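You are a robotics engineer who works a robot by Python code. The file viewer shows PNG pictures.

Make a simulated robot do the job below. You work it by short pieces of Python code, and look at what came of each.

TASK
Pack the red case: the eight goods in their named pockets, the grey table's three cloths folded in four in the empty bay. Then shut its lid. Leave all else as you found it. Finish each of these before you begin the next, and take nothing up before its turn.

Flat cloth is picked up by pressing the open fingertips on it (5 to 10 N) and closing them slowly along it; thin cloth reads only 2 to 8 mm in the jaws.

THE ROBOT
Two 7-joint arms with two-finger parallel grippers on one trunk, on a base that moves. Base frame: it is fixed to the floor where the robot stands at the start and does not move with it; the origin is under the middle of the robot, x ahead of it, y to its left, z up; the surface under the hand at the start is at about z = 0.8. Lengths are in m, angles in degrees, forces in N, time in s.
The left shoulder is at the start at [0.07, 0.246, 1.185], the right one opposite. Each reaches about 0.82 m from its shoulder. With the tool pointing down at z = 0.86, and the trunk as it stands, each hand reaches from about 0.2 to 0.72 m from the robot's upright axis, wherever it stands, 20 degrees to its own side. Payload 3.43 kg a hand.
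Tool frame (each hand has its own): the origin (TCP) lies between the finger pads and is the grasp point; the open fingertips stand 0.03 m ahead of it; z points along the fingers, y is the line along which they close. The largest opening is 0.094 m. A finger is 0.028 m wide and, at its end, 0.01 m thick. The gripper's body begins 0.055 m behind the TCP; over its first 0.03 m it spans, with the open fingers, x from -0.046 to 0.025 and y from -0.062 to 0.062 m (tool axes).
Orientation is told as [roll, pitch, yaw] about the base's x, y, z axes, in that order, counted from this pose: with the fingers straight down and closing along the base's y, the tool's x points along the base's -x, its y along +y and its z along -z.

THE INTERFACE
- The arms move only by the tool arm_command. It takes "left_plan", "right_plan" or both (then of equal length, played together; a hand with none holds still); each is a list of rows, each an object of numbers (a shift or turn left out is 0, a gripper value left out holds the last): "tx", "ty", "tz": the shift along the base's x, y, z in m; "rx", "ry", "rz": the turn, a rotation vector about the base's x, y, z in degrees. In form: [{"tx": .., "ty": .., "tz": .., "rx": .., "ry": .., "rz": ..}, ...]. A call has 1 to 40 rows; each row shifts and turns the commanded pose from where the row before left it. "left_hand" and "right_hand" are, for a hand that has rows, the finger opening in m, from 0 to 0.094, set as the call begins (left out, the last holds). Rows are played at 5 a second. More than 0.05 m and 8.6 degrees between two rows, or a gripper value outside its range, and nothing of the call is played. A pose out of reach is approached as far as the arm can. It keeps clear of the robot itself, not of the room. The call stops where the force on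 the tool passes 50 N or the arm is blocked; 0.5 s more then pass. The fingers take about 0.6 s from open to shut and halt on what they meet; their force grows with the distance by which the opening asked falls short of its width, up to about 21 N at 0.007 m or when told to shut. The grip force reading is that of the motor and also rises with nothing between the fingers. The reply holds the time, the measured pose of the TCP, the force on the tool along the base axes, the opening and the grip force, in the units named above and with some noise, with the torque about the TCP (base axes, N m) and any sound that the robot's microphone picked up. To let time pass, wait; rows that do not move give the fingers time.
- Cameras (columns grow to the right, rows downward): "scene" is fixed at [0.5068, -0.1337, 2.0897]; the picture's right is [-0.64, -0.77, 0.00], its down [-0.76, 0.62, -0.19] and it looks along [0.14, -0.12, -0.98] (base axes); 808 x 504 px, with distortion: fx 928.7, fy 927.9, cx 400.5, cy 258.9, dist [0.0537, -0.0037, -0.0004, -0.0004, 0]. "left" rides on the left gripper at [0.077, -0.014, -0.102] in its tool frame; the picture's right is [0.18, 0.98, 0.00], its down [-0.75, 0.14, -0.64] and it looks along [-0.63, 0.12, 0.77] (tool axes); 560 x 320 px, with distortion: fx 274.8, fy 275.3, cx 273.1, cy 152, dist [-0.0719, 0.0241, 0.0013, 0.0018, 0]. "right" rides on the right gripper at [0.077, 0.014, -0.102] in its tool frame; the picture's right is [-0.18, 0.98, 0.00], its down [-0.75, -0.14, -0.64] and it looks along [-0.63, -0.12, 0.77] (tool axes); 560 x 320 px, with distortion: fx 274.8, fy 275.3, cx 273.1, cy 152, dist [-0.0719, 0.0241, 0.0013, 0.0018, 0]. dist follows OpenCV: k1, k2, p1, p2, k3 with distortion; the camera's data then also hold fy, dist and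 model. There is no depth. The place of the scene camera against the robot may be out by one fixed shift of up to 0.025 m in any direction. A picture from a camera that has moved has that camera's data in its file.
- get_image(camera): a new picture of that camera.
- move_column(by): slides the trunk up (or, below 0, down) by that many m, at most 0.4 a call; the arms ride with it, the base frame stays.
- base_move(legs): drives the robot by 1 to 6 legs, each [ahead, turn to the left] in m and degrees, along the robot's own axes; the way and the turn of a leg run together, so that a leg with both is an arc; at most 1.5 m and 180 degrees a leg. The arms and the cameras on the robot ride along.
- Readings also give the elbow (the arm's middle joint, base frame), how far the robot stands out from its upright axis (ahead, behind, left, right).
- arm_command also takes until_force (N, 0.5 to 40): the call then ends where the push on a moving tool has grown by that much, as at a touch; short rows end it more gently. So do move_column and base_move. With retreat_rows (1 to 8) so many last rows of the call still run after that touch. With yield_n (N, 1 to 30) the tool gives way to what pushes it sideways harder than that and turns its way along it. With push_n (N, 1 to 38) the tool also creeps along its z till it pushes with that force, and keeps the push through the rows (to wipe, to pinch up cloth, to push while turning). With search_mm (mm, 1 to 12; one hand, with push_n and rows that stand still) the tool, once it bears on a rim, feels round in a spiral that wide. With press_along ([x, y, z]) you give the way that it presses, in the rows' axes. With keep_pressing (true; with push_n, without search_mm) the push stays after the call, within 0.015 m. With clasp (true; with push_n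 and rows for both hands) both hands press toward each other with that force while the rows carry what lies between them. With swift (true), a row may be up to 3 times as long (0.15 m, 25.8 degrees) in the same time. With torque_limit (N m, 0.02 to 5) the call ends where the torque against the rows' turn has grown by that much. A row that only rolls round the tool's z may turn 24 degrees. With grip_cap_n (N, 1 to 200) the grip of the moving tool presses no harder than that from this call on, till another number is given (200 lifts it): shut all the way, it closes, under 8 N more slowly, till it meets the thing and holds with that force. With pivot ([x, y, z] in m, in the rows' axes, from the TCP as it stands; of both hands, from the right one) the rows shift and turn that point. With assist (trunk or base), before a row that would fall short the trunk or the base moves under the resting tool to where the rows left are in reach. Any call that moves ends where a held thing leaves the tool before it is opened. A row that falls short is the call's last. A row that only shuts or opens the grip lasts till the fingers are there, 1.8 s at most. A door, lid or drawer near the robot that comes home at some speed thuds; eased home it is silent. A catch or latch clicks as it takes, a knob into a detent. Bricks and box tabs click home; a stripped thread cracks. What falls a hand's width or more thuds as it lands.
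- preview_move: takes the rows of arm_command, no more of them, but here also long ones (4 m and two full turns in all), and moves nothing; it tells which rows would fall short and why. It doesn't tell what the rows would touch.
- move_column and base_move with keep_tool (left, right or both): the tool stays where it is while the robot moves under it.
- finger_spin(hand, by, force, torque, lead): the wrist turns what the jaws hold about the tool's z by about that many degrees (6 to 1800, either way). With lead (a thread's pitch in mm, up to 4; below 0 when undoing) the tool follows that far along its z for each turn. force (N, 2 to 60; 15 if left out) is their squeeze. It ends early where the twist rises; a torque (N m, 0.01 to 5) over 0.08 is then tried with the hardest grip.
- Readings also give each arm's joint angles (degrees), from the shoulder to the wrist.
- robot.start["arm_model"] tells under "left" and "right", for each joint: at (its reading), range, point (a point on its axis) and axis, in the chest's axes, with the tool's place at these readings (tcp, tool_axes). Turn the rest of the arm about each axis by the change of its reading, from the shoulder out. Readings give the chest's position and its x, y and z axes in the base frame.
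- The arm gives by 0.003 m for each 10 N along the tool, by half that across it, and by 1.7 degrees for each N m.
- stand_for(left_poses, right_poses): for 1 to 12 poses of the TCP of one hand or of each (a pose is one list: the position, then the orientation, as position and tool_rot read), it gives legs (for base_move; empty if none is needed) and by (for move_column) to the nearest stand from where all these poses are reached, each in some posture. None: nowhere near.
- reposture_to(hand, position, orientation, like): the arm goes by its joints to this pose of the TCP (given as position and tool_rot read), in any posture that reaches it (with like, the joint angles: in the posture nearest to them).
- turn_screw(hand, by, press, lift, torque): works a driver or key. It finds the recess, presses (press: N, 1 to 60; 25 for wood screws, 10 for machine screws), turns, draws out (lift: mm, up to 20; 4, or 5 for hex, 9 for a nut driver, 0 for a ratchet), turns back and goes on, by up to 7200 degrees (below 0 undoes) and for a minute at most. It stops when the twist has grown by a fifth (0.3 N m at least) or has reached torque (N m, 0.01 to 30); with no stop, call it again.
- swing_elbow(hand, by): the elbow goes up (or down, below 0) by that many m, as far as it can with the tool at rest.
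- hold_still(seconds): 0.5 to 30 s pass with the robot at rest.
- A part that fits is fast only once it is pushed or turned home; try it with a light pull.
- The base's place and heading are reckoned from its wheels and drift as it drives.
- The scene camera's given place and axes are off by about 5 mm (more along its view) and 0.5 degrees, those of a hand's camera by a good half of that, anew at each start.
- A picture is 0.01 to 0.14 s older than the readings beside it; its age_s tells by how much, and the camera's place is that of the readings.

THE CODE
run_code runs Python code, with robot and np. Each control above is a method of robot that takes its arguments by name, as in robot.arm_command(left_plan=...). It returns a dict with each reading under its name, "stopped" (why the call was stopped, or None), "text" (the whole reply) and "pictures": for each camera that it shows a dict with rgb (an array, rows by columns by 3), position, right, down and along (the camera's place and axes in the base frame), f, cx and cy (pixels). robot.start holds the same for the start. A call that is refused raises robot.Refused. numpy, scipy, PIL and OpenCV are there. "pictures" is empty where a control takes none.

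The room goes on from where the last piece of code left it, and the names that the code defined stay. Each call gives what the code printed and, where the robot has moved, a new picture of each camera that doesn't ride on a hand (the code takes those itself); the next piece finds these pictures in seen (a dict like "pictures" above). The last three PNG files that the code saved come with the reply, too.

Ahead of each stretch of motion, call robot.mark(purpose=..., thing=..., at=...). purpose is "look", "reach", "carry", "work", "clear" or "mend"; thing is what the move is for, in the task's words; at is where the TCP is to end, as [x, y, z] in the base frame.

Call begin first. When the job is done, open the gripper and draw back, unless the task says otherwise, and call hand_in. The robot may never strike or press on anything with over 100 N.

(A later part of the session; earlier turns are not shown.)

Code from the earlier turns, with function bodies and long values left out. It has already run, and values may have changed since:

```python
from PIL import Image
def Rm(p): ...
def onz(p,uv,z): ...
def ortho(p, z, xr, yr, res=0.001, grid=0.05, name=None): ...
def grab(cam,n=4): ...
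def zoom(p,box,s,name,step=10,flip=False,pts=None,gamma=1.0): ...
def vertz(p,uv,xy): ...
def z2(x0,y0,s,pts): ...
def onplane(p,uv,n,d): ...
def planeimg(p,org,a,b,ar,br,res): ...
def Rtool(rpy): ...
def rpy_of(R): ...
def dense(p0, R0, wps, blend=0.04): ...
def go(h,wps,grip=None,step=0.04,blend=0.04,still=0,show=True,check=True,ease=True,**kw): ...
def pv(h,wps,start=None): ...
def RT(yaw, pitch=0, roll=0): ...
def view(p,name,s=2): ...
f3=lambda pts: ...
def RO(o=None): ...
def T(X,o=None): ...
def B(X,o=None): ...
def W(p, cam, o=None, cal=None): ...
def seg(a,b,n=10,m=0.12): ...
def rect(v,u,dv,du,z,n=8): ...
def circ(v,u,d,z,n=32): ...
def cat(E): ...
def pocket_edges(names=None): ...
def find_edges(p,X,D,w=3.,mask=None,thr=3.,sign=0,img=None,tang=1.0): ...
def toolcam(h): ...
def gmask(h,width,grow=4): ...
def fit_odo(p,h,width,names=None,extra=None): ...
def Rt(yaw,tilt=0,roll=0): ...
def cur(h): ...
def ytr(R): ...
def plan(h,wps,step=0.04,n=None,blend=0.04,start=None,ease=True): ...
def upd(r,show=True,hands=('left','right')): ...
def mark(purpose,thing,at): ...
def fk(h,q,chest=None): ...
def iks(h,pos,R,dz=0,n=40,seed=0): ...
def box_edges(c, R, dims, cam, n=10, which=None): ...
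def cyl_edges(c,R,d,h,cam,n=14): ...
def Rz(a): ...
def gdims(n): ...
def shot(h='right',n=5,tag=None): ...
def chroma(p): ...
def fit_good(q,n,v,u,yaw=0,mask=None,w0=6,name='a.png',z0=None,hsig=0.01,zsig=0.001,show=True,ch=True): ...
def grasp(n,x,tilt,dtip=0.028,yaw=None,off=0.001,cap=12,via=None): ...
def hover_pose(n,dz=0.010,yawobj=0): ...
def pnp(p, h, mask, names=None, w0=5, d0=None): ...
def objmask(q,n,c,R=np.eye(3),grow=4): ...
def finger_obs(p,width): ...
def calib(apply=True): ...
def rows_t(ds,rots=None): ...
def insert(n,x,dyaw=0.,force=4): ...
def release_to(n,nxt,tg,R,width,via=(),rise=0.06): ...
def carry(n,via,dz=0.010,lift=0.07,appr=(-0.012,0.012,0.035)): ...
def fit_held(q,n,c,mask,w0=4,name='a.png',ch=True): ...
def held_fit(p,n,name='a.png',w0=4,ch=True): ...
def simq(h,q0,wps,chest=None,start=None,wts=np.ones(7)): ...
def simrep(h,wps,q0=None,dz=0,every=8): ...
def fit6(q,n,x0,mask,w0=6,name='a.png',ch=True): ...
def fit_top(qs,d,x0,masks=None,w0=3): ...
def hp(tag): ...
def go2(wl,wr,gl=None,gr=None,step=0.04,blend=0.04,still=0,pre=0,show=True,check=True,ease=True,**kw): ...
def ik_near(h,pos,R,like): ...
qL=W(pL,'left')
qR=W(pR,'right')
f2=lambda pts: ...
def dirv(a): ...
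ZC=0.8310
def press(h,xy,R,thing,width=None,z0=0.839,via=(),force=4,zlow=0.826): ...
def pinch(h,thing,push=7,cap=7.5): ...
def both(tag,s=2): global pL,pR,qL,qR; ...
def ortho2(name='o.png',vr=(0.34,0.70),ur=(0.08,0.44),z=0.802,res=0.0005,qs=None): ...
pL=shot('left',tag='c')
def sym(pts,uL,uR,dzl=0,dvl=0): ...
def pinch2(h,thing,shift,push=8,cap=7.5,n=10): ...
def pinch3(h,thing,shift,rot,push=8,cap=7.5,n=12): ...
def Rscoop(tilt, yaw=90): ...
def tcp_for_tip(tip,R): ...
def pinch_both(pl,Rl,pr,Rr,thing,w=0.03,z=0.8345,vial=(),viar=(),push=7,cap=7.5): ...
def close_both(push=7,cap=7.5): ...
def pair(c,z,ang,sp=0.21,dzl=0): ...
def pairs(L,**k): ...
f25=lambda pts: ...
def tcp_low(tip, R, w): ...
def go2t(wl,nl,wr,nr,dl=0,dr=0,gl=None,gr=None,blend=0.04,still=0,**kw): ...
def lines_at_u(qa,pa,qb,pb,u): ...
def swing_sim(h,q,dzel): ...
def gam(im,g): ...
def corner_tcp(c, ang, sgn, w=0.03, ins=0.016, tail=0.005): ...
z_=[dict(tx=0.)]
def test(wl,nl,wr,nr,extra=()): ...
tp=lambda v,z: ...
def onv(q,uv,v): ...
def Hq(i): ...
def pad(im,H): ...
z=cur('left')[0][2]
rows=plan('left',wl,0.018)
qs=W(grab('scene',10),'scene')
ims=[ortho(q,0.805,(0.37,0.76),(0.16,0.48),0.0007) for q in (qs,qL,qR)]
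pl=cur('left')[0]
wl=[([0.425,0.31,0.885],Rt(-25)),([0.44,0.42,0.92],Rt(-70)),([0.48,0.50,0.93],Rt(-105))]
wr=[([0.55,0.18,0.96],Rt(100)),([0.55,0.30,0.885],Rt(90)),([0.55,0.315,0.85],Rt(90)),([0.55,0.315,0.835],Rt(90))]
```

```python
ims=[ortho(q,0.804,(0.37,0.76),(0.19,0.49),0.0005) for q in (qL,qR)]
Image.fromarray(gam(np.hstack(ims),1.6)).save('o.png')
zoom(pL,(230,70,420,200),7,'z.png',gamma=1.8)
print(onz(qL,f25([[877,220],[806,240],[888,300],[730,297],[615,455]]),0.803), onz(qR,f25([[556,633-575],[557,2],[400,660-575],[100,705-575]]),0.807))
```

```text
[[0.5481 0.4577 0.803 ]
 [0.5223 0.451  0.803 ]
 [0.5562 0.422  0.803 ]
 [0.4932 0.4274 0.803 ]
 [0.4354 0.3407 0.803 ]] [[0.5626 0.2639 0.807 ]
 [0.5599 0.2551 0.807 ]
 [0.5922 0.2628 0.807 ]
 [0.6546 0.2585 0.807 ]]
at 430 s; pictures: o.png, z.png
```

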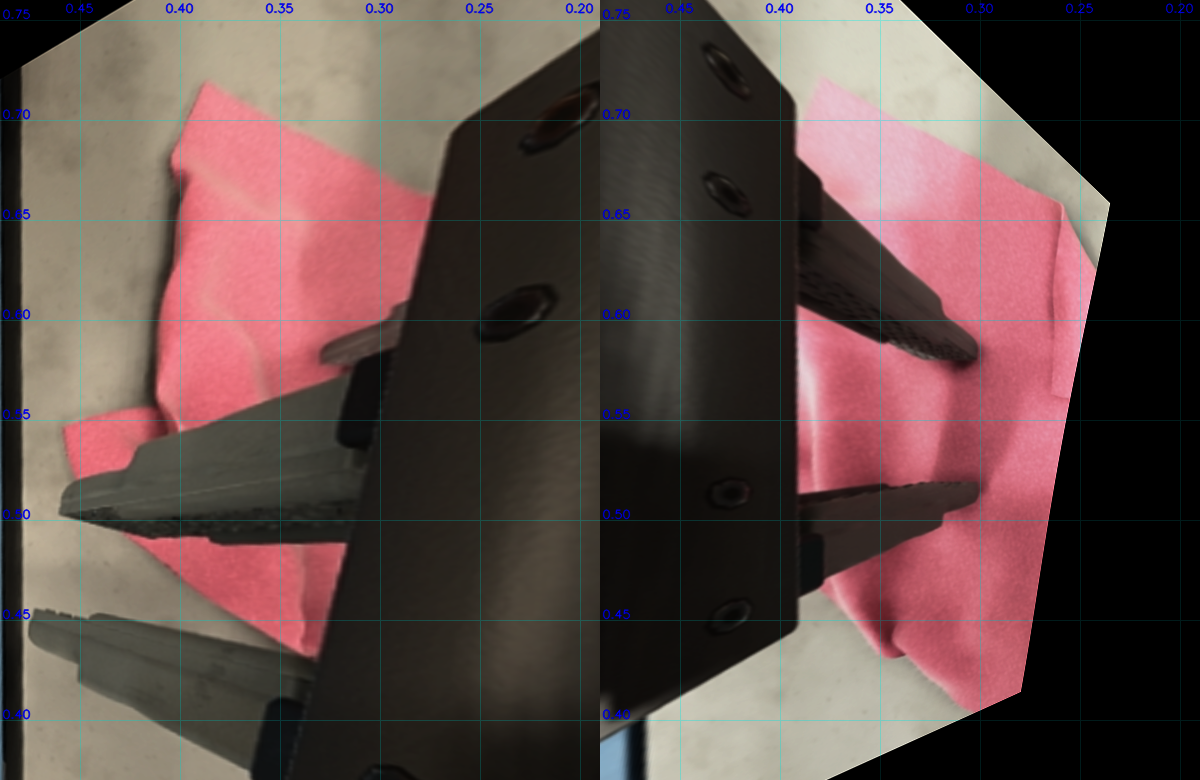

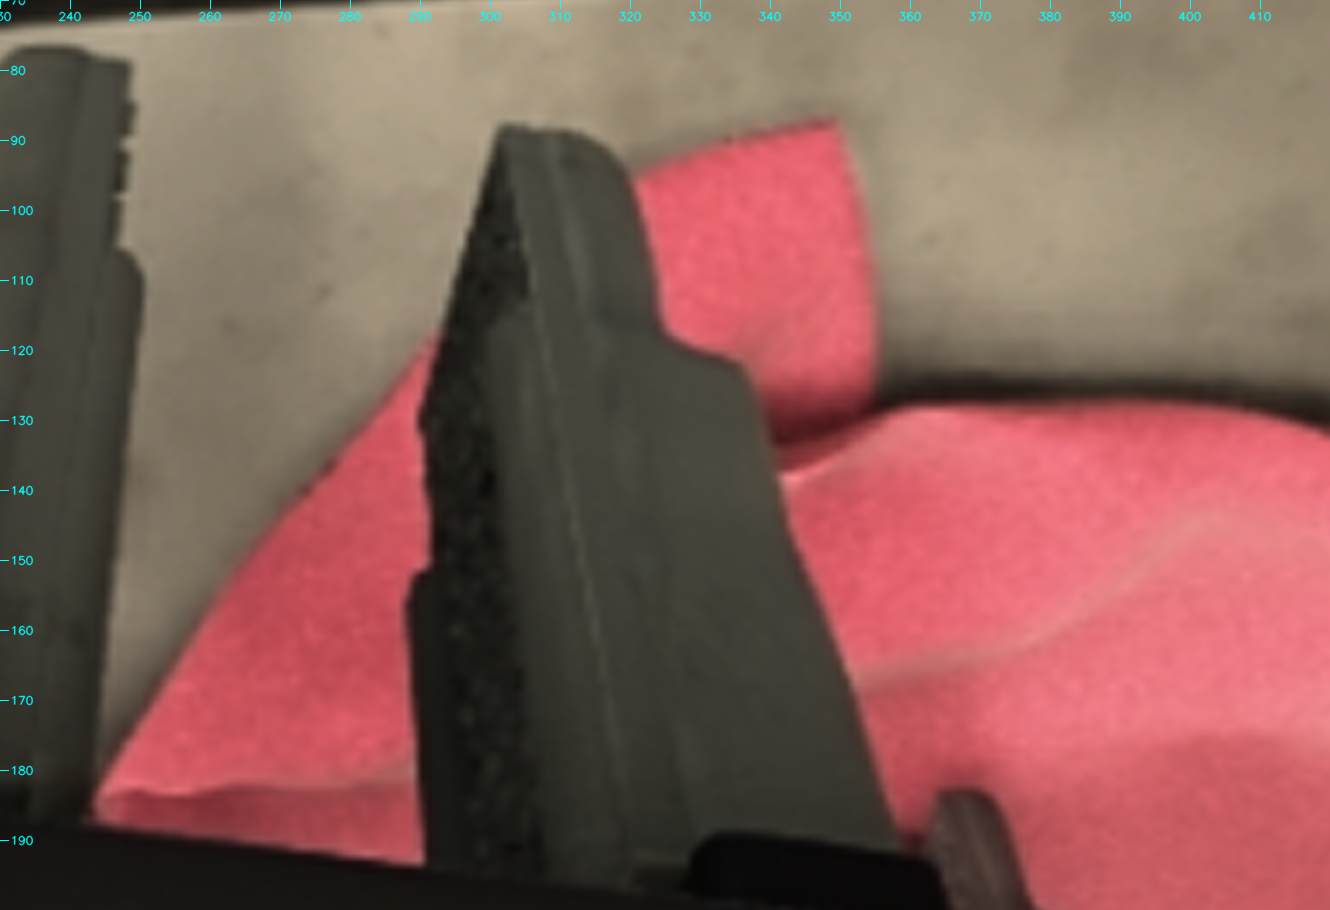

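```python
mark('work','pink cloth',[0.555,0.245,0.832])
rows=z_*3+rows_t([(0.0003,-0.006,0),(0.0007,-0.011,0),(0.001,-0.013,0),(0.001,-0.013,0),(0.001,-0.013,0),(0.0007,-0.009,0),(0.0003,-0.005,0)])
upd(robot.arm_command(right_plan=rows,push_n=5),hands=('right',))
both('pink mid slid')
ims=[ortho(q,0.804,(0.36,0.76),(0.14,0.46),0.0005) for q in (qL,qR)]
Image.fromarray(gam(np.hstack(ims),1.6)).save('o.png')
```

```text
right t 433.0 vuz [0.5552 0.2465 0.831 ] ytr [90.2  0.2 -0.1] F [-1.2  1.8  4.6] w 0.0599 gf 0.1 elb [ 0.47 -0.03  1.19] q [82, 22, 64, 85, -77, -71, 8]
at 433 s; pictures: scene, hands.png, o.png
```

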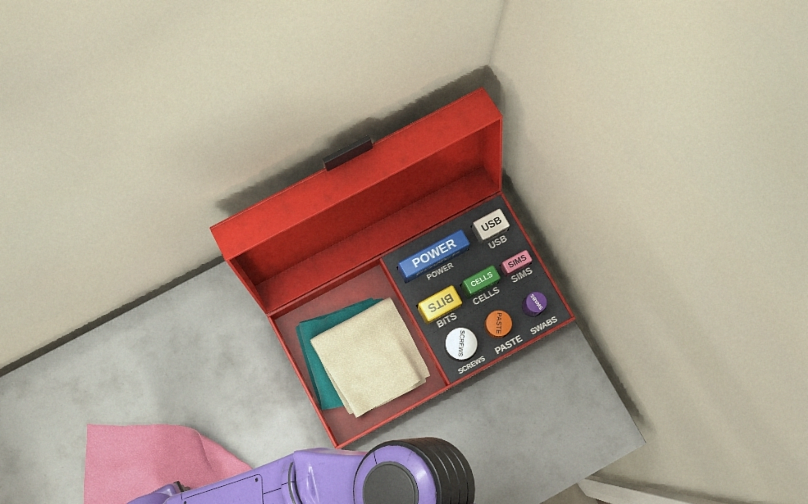

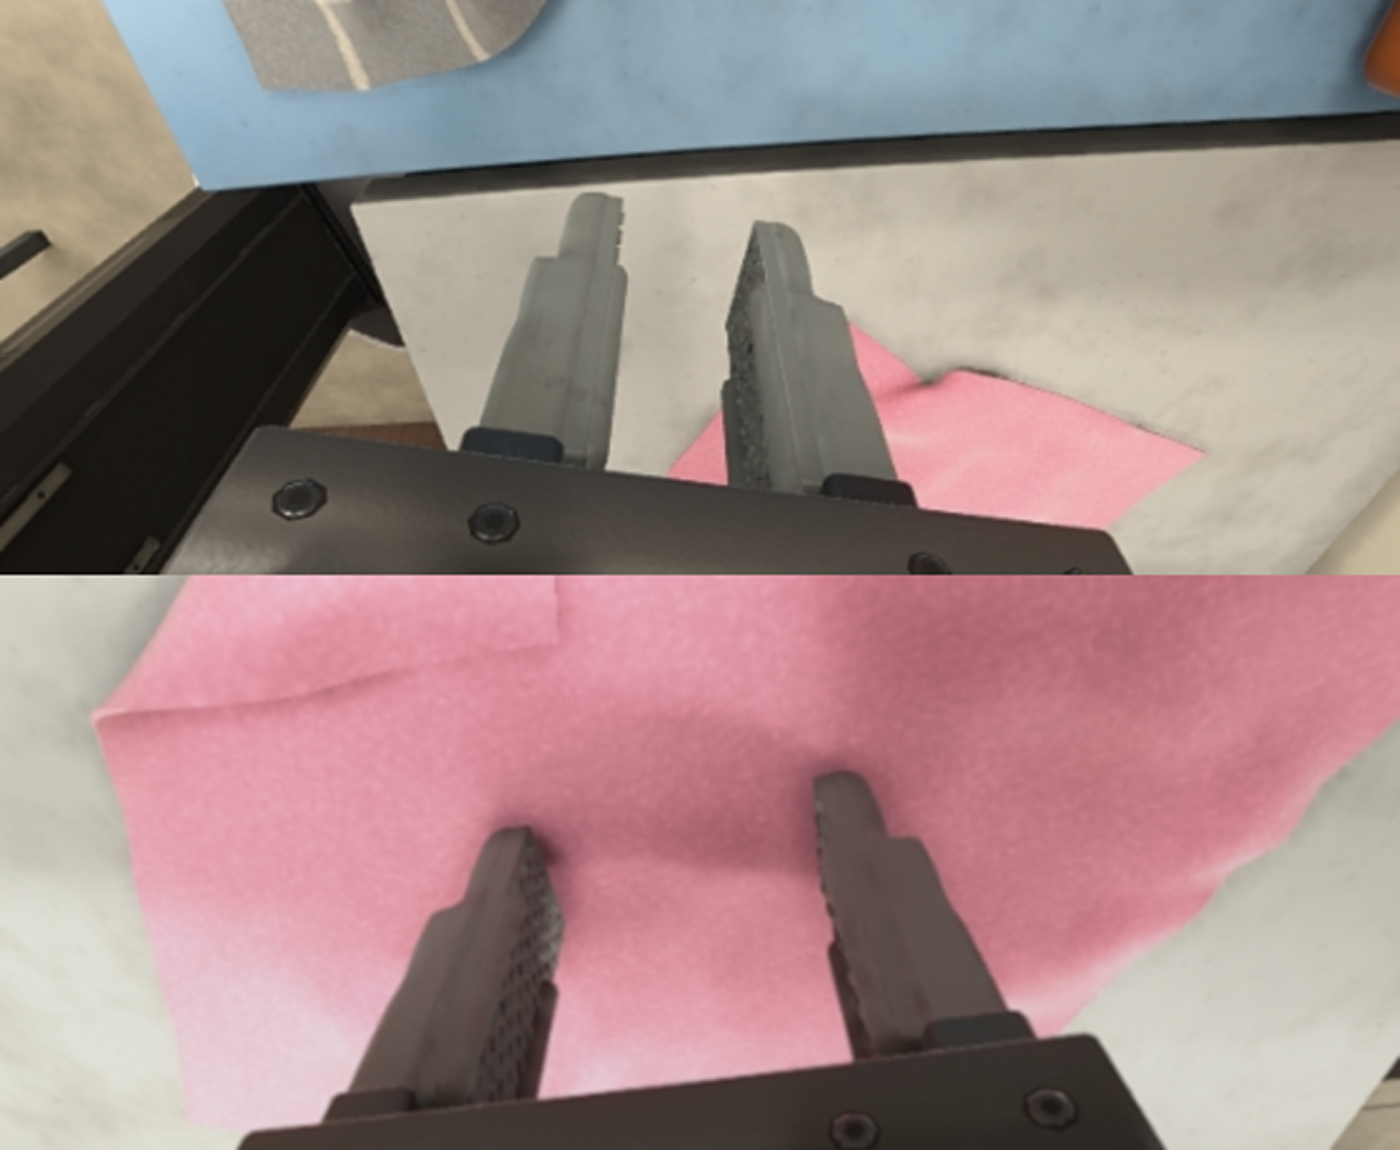

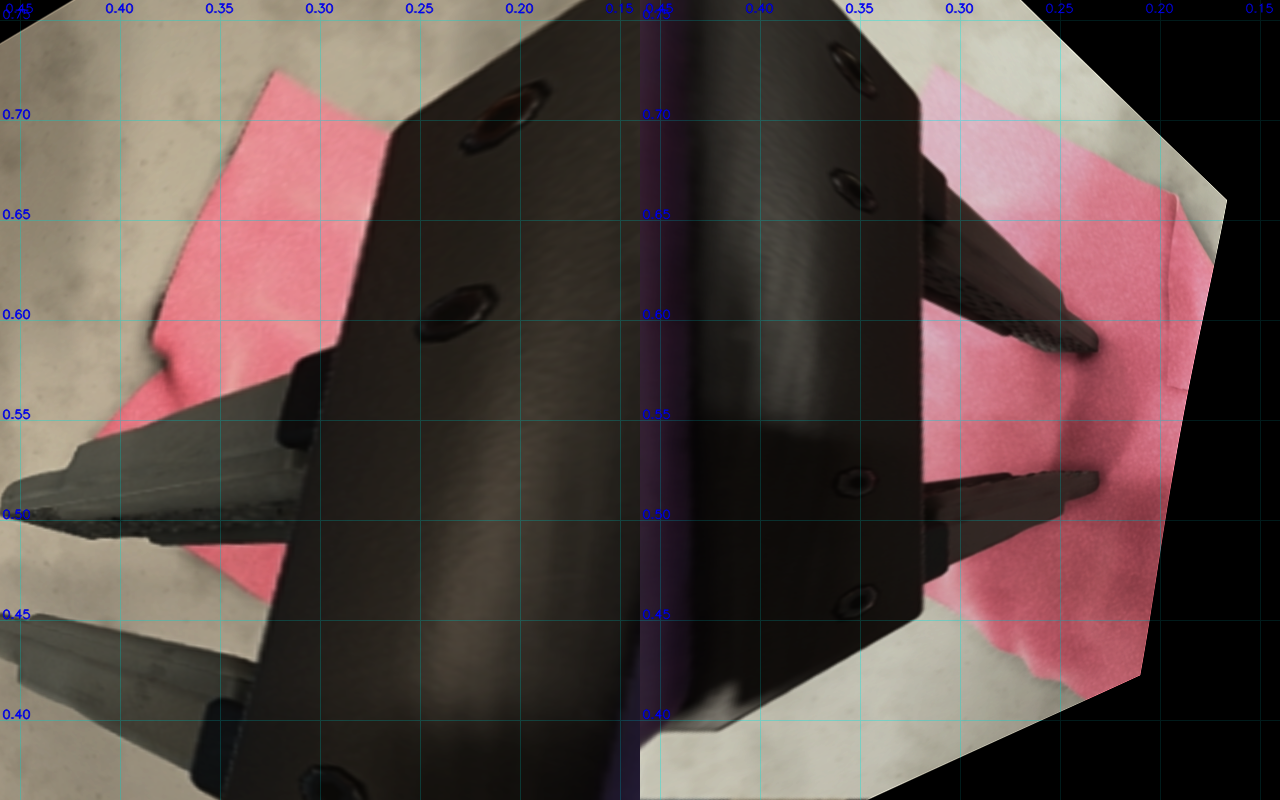

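```python
pa=corner_tcp((0.527,0.42),-125,1,w=0.027,tail=0.007); pb=corner_tcp((0.397,0.213),-121,-1,w=0.027,tail=0.007); print(pa,pb)
pr=cur('right')[0]
mark('reach','pink cloth',[pb[0],pb[1],0.885])
wr=[(pr+[0,0,0.022],Rt(90)),([0.50,0.235,0.885],Rt(78)),([pb[0],pb[1],0.885],Rt(59))]
wl=[([0.51,0.44,0.915],Rt(-117)),([pa[0],pa[1],0.885],Rt(-125))]
simrep('left',wl,every=100); simrep('right',wr,every=100)
go2t(wl,11,wr,12,dl=1,gl=0.027,blend=0.015)
both('pink corners'); ortho2('o.png',vr=(0.36,0.60),ur=(0.16,0.46),z=0.803,res=0.00045)
```

```text
[0.5346 0.3951] [0.4228 0.2162]
[107.  43.  50. 108. -67. -70. -37.] [0.27 0.7  1.29]
[ 94.  21.  57.  89. -66. -69. -52.] [0.34 0.61 1.25]
min elbow u [0.342 0.61  1.248]
[ 82.  22.  64.  85. -77. -71.   8.] [ 0.47 -0.03  1.19]
[ 93.  29.  57. 119. -84. -72.  65.] [ 0.47 -0.07  1.24]
min elbow u [ 0.47  -0.071  1.242]
left t 436.0 vuz [0.5346 0.3943 0.885 ] ytr [-125.1   -0.1    0. ] F [-0.1  0.9 -0.4] w 0.0266 gf 0.1 elb [0.34 0.61 1.25] q [94, 21, 57, 90, -66, -69, -52]
right t 436.0 vuz [0.4227 0.2148 0.882 ] ytr [58.9 -0.3  0. ] F [-0.6  0.1 -0.8] w 0.0599 gf 0.2 elb [ 0.47 -0.07  1.24] q [93, 29, 56, 119, -84, -72, 66]
at 436 s; pictures: scene, hands.png, o.png
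```

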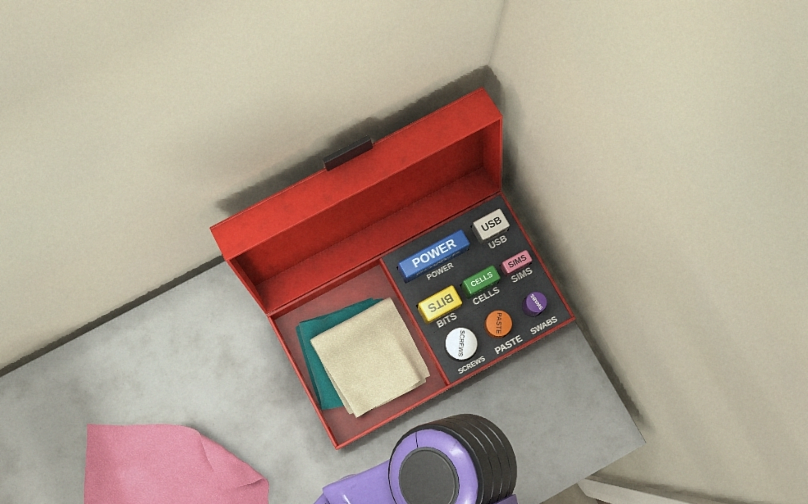

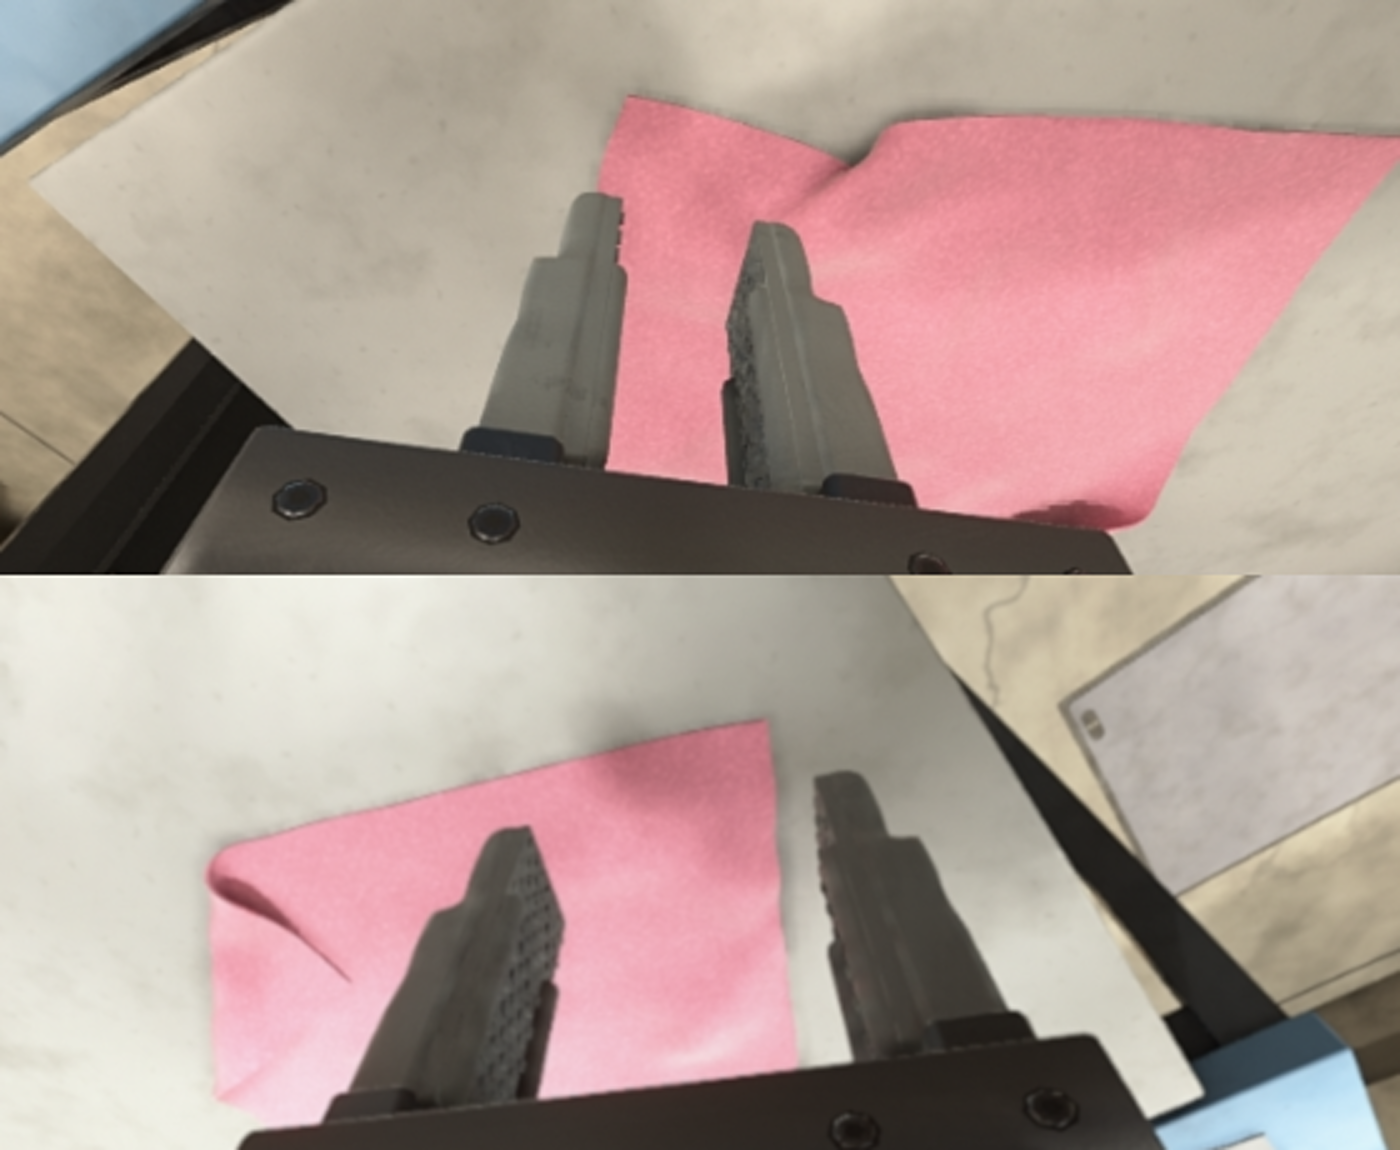

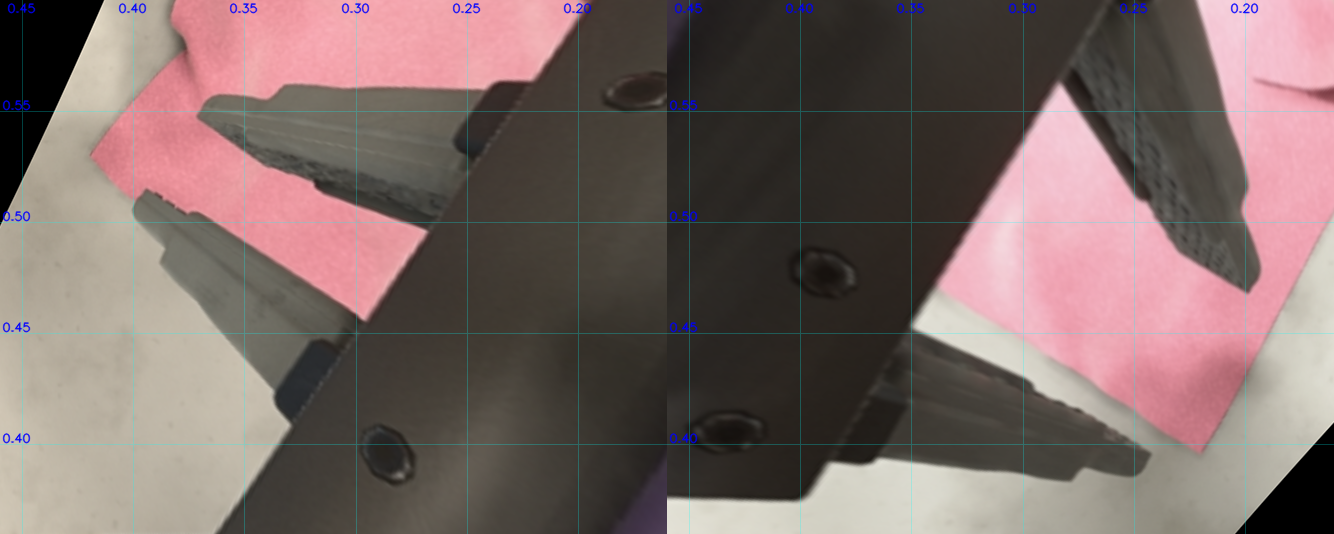

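```python
A=onz(qL,f25([[628,96],[599,190],[720,120]]),0.8025); Bq=onz(qR,f25([[767,719-575],[776,830-575],[660,745-575]]),0.8025); print(A,Bq)
ang=lambda a,b:np.degrees(np.arctan2(b[1]-a[1],b[0]-a[0]))
aL=ang(A[0],A[1]); aR=ang(Bq[1],Bq[0]); print(aL,ang(A[0],A[2])-90,aR,ang(Bq[0],Bq[2])-90)
aL=(aL+ang(A[0],A[2])-90)/2; aR=(aR+ang(Bq[0],Bq[2])-90)/2
pa=corner_tcp(A[0],aL,1,w=0.027,tail=0.008); pb=corner_tcp(Bq[0],aR,-1,w=0.027,tail=0.008); print(pa,pb,aL,aR)
pinch_both(pa,Rt(aL),pb,Rt(aR+180),'pink cloth',w=0.027,z=0.8345)
both('pink pressed2')
```

```text
[[0.5301 0.4193 0.8025]
 [0.5104 0.3992 0.8025]
 [0.5497 0.4033 0.8025]] [[0.3959 0.2203 0.8025]
 [0.4144 0.2489 0.8025]
 [0.4224 0.2066 0.8025]]
-134.42233906840275 -129.2937180020675 -122.88675883887817 -117.32556250550114
[0.5354 0.3931] [0.4225 0.2234] -131.85802853523512 -120.10616067218965
left t 437.6 vuz [0.5355 0.3933 0.8339] ytr [-132.    -0.     0.3] F [0.1 0.2 0. ] w 0.0266 gf 0.0 elb [0.35 0.6  1.21] q [88, 18, 56, 84, -71, -64, -61]
right t 437.6 vuz [0.423  0.2238 0.8348] ytr [59.8  0.1 -0. ] F [-0.9 -0.4 -0.6] w 0.0266 gf 0.0 elb [ 0.47 -0.05  1.21] q [87, 25, 55, 113, -90, -68, 65]
left t 438.5 vuz [0.5355 0.3931 0.8304] ytr [-132.1   -0.2    0.4] F [0.4 1.3 7.7] w 0.0266 gf 0.1 elb [0.35 0.6  1.21] q [87, 18, 56, 83, -71, -64, -61]
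right t 438.5 vuz [0.4224 0.2235 0.831 ] ytr [59.8  0.2 -0.1] F [-0.1 -1.4  8.9] w 0.0266 gf 0.0 elb [ 0.47 -0.05  1.21] q [86, 25, 54, 112, -91, -68, 65]
at 439 s; pictures: scene, hands.png
```

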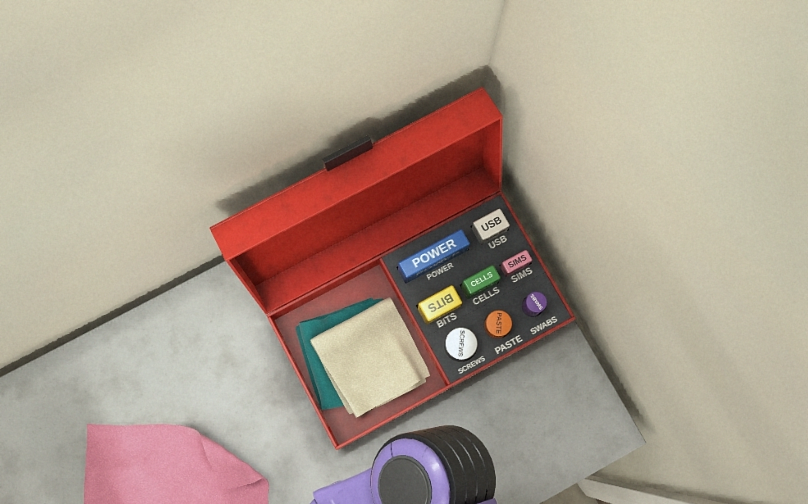

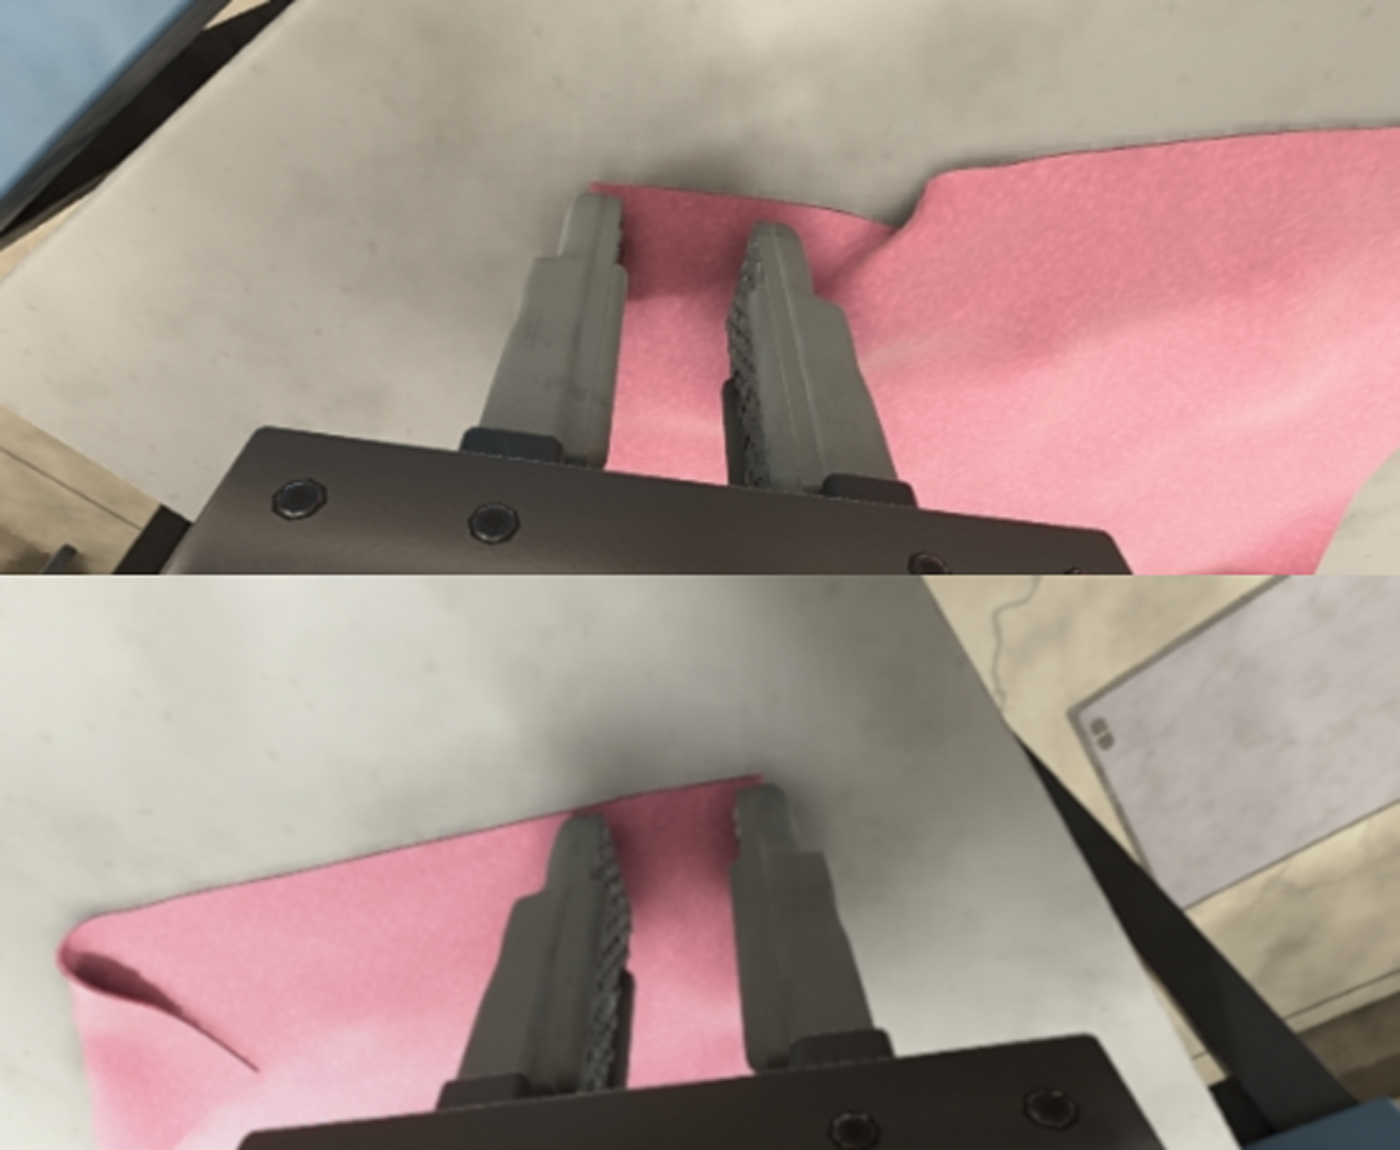

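```python
upd(robot.arm_command(left_plan=z_*7,right_plan=z_*7,left_hand=0.0,right_hand=0.0,push_n=7,grip_cap_n=7.5))
wl,wr=pairs([((0.485,0.304),0.88,-33.6,0.202)])
mark('carry','pink cloth',wr[-1][0])
go2(wl,wr,gl=0.0,gr=0.0,step=0.018,grip_cap_n=200)
both('pink lift')
```

```text
left t 444.9 vuz [0.5355 0.3923 0.8304] ytr [-132.2   -0.1    0.1] F [-1.5  0.5  6.6] w 0.003 gf 8.5 elb [0.35 0.59 1.21] q [87, 17, 55, 82, -70, -64, -62]
right t 444.9 vuz [0.422  0.224  0.8311] ytr [59.9  0.4 -0.3] F [-0.7 -1.1  7.3] w 0.0007 gf 2.4 elb [ 0.47 -0.05  1.21] q [87, 25, 54, 112, -92, -67, 65]
STOPPED: stopped in row 4 (right hand): the held thing left the tool; the commanded pose is now the measured one
stopped in row 4 (right hand): the held thing left the tool; the commanded pose is now the measured one
left t 446.0 vuz [0.5395 0.3895 0.8645] ytr [-125.5   -0.1    0.1] F [-0.4  0.4 -0.6] w 0.0026 gf 20.7 elb [0.35 0.6  1.24] q [93, 18, 55, 86, -66, -66, -54]
right t 446.0 vuz [0.4276 0.22   0.8647] ytr [57.6 -0.1  0.3] F [-0.7  0.3 -1.5] w 0.0 gf 0.0 elb [ 0.47 -0.06  1.23] q [92, 27, 55, 116, -86, -69, 66]
at 446 s; pictures: scene, hands.png
```

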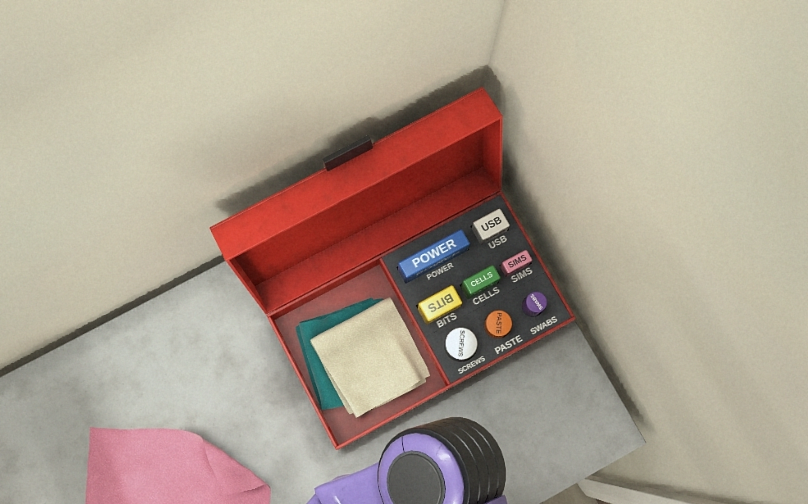

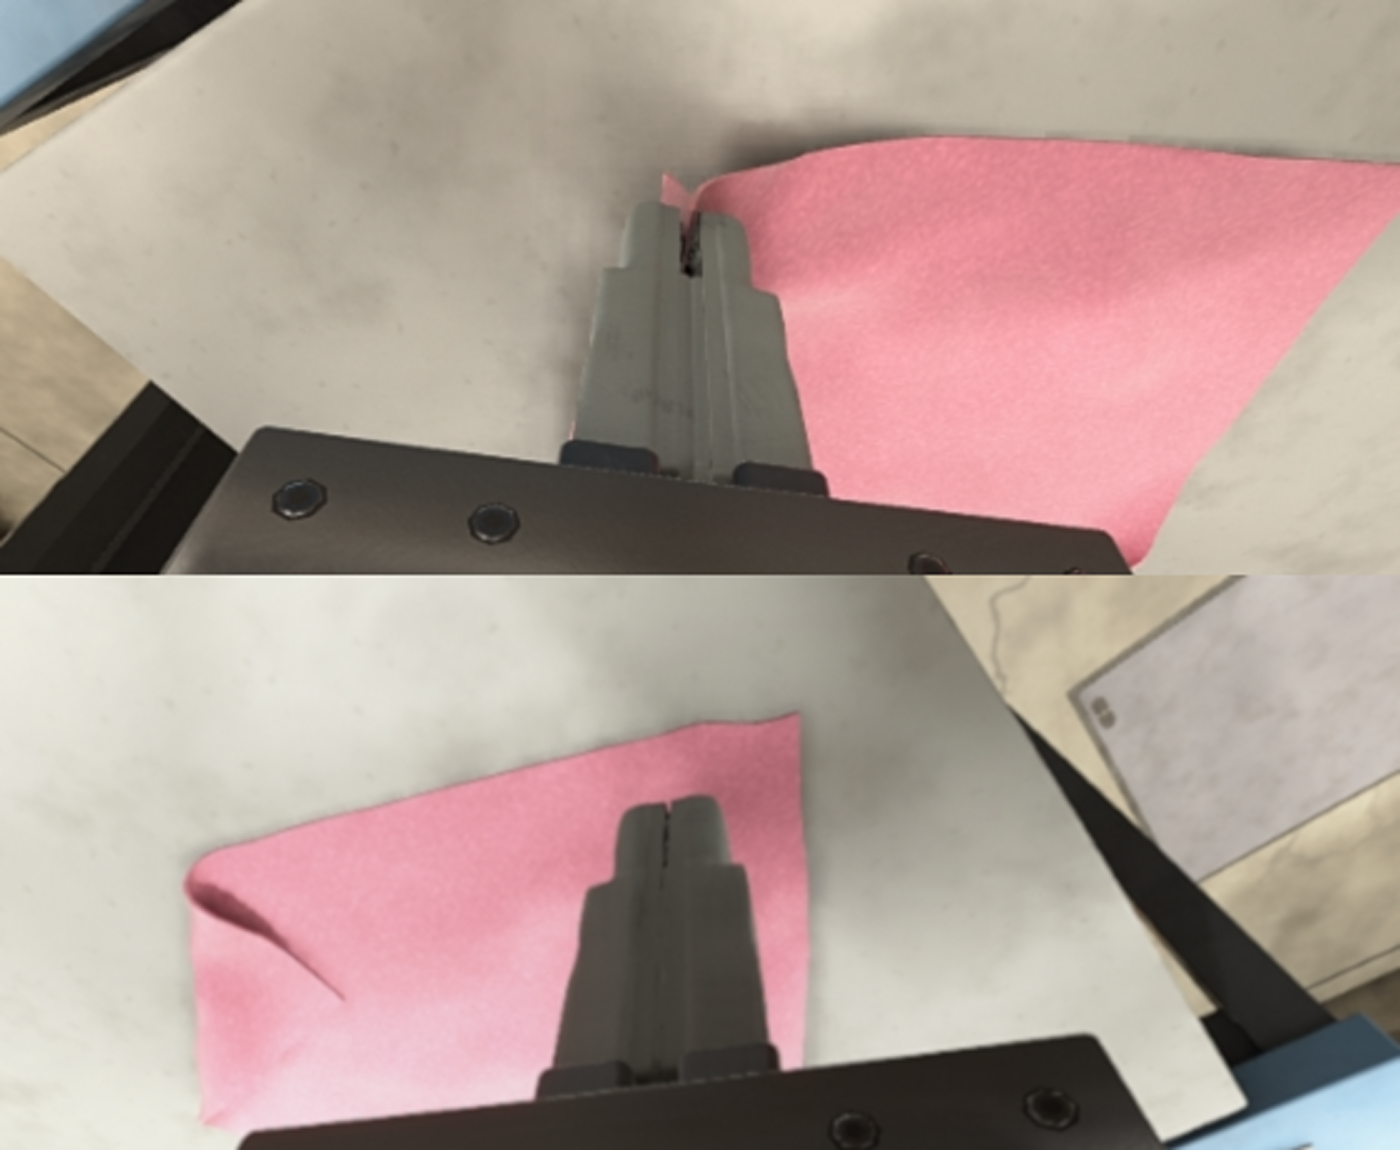

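```python
Bq=onz(qR,f25([[799,712-575],[805,850-575],[620,745-575]]),0.803); aR=(ang(Bq[1],Bq[0])+ang(Bq[0],Bq[2])-90)/2
pb=corner_tcp(Bq[0],aR,-1,w=0.031,tail=0.009,ins=0.017); print(Bq,aR,pb)
mark('mend','pink cloth',[pb[0],pb[1],ZC])
go('right',[([pb[0],pb[1],0.85],Rt(aR+180)),([pb[0],pb[1],0.8335],Rt(aR+180))],grip=0.031,step=0.011,blend=0.008)
upd(robot.arm_command(right_plan=z_*4,push_n=7),hands=('right',))
both('pink pressed3')
```

```text
[[0.3912 0.224  0.803 ]
 [0.4132 0.256  0.803 ]
 [0.4287 0.2004 0.803 ]] -123.39822824039081 [0.421  0.2247]
right t 447.8 vuz [0.4208 0.2244 0.8335] ytr [56.7 -0.2 -0.2] F [-0.3  0.9  0.1] w 0.0311 gf 0.0 elb [ 0.47 -0.04  1.22] q [88, 24, 53, 113, -90, -66, 69]
right t 448.9 vuz [0.4209 0.2245 0.831 ] ytr [56.7 -0.1 -0.1] F [-0.2 -2.1  8.9] w 0.0311 gf 0.1 elb [ 0.47 -0.04  1.22] q [88, 23, 53, 112, -90, -66, 68]
at 449 s; pictures: scene, hands.png
```

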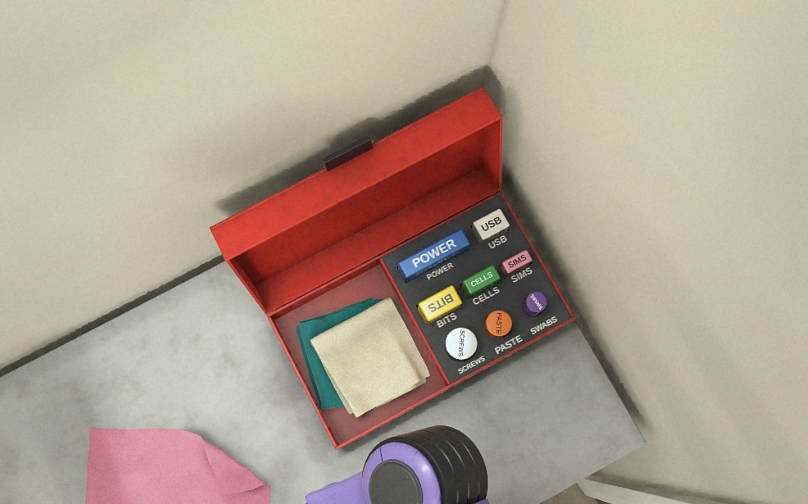

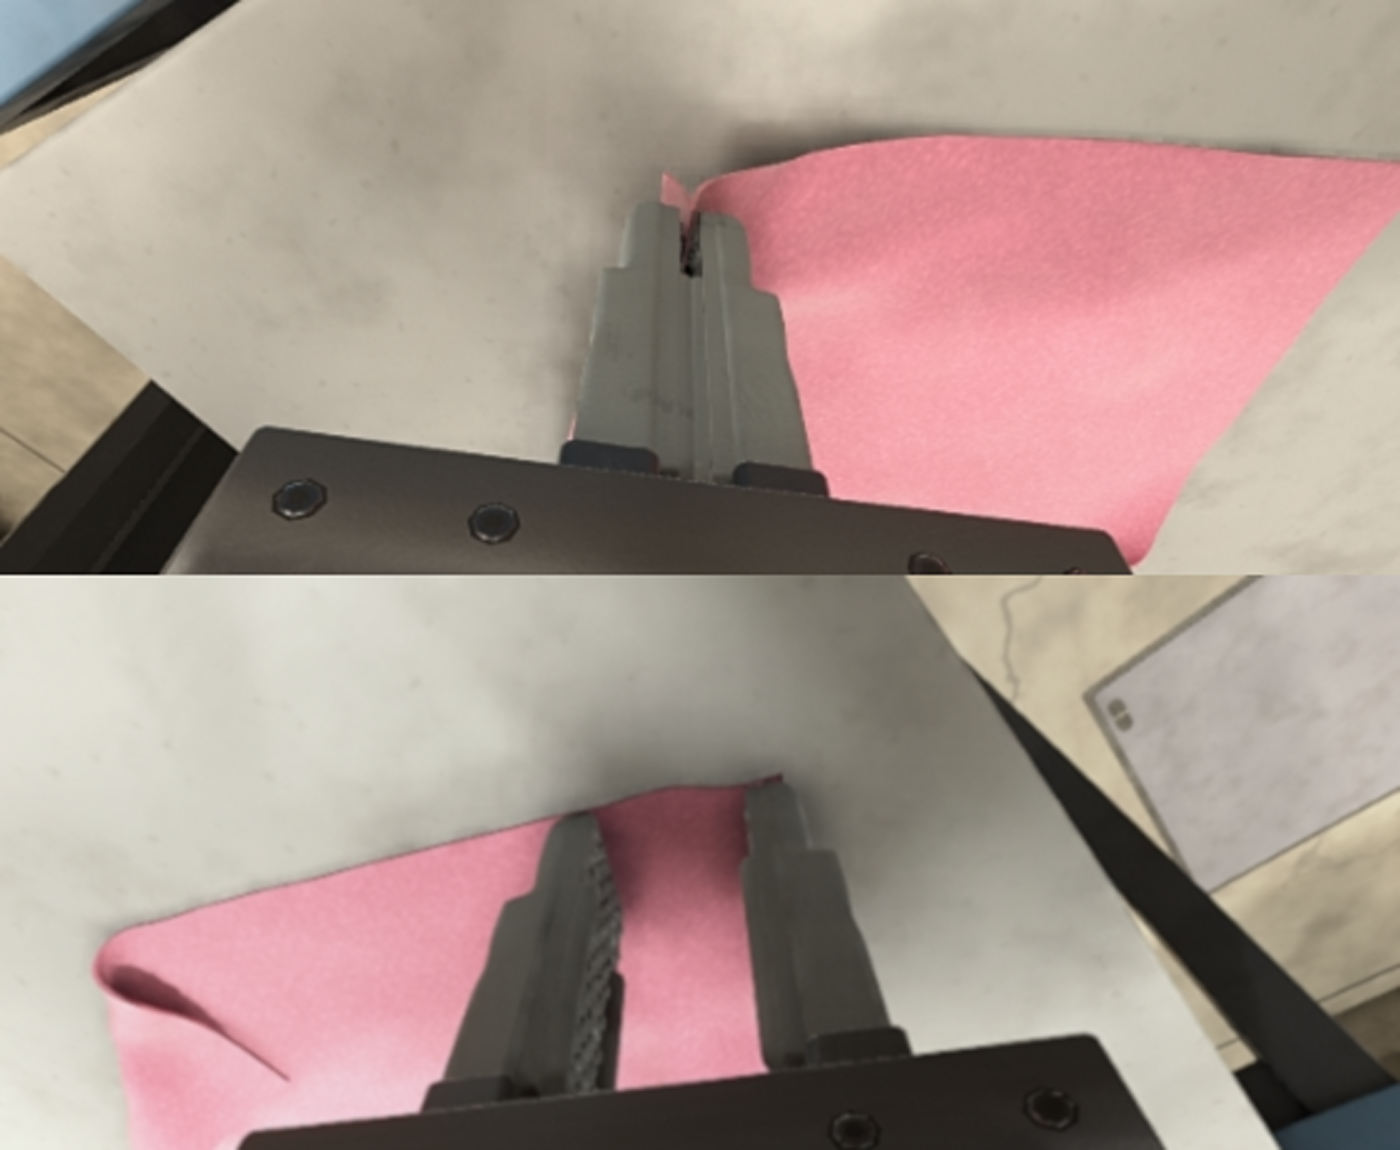

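```python
upd(robot.arm_command(right_plan=z_*7,right_hand=0.0,push_n=8,grip_cap_n=7.5),hands=('right',))
both('pink shut3')
```

```text
right t 452.6 vuz [0.4206 0.2252 0.831 ] ytr [56.5  0.1  0. ] F [-0.2 -0.5  8.6] w 0.003 gf 10.2 elb [ 0.47 -0.04  1.22] q [88, 23, 52, 112, -91, -65, 69]
at 453 s; pictures: scene, hands.png
```

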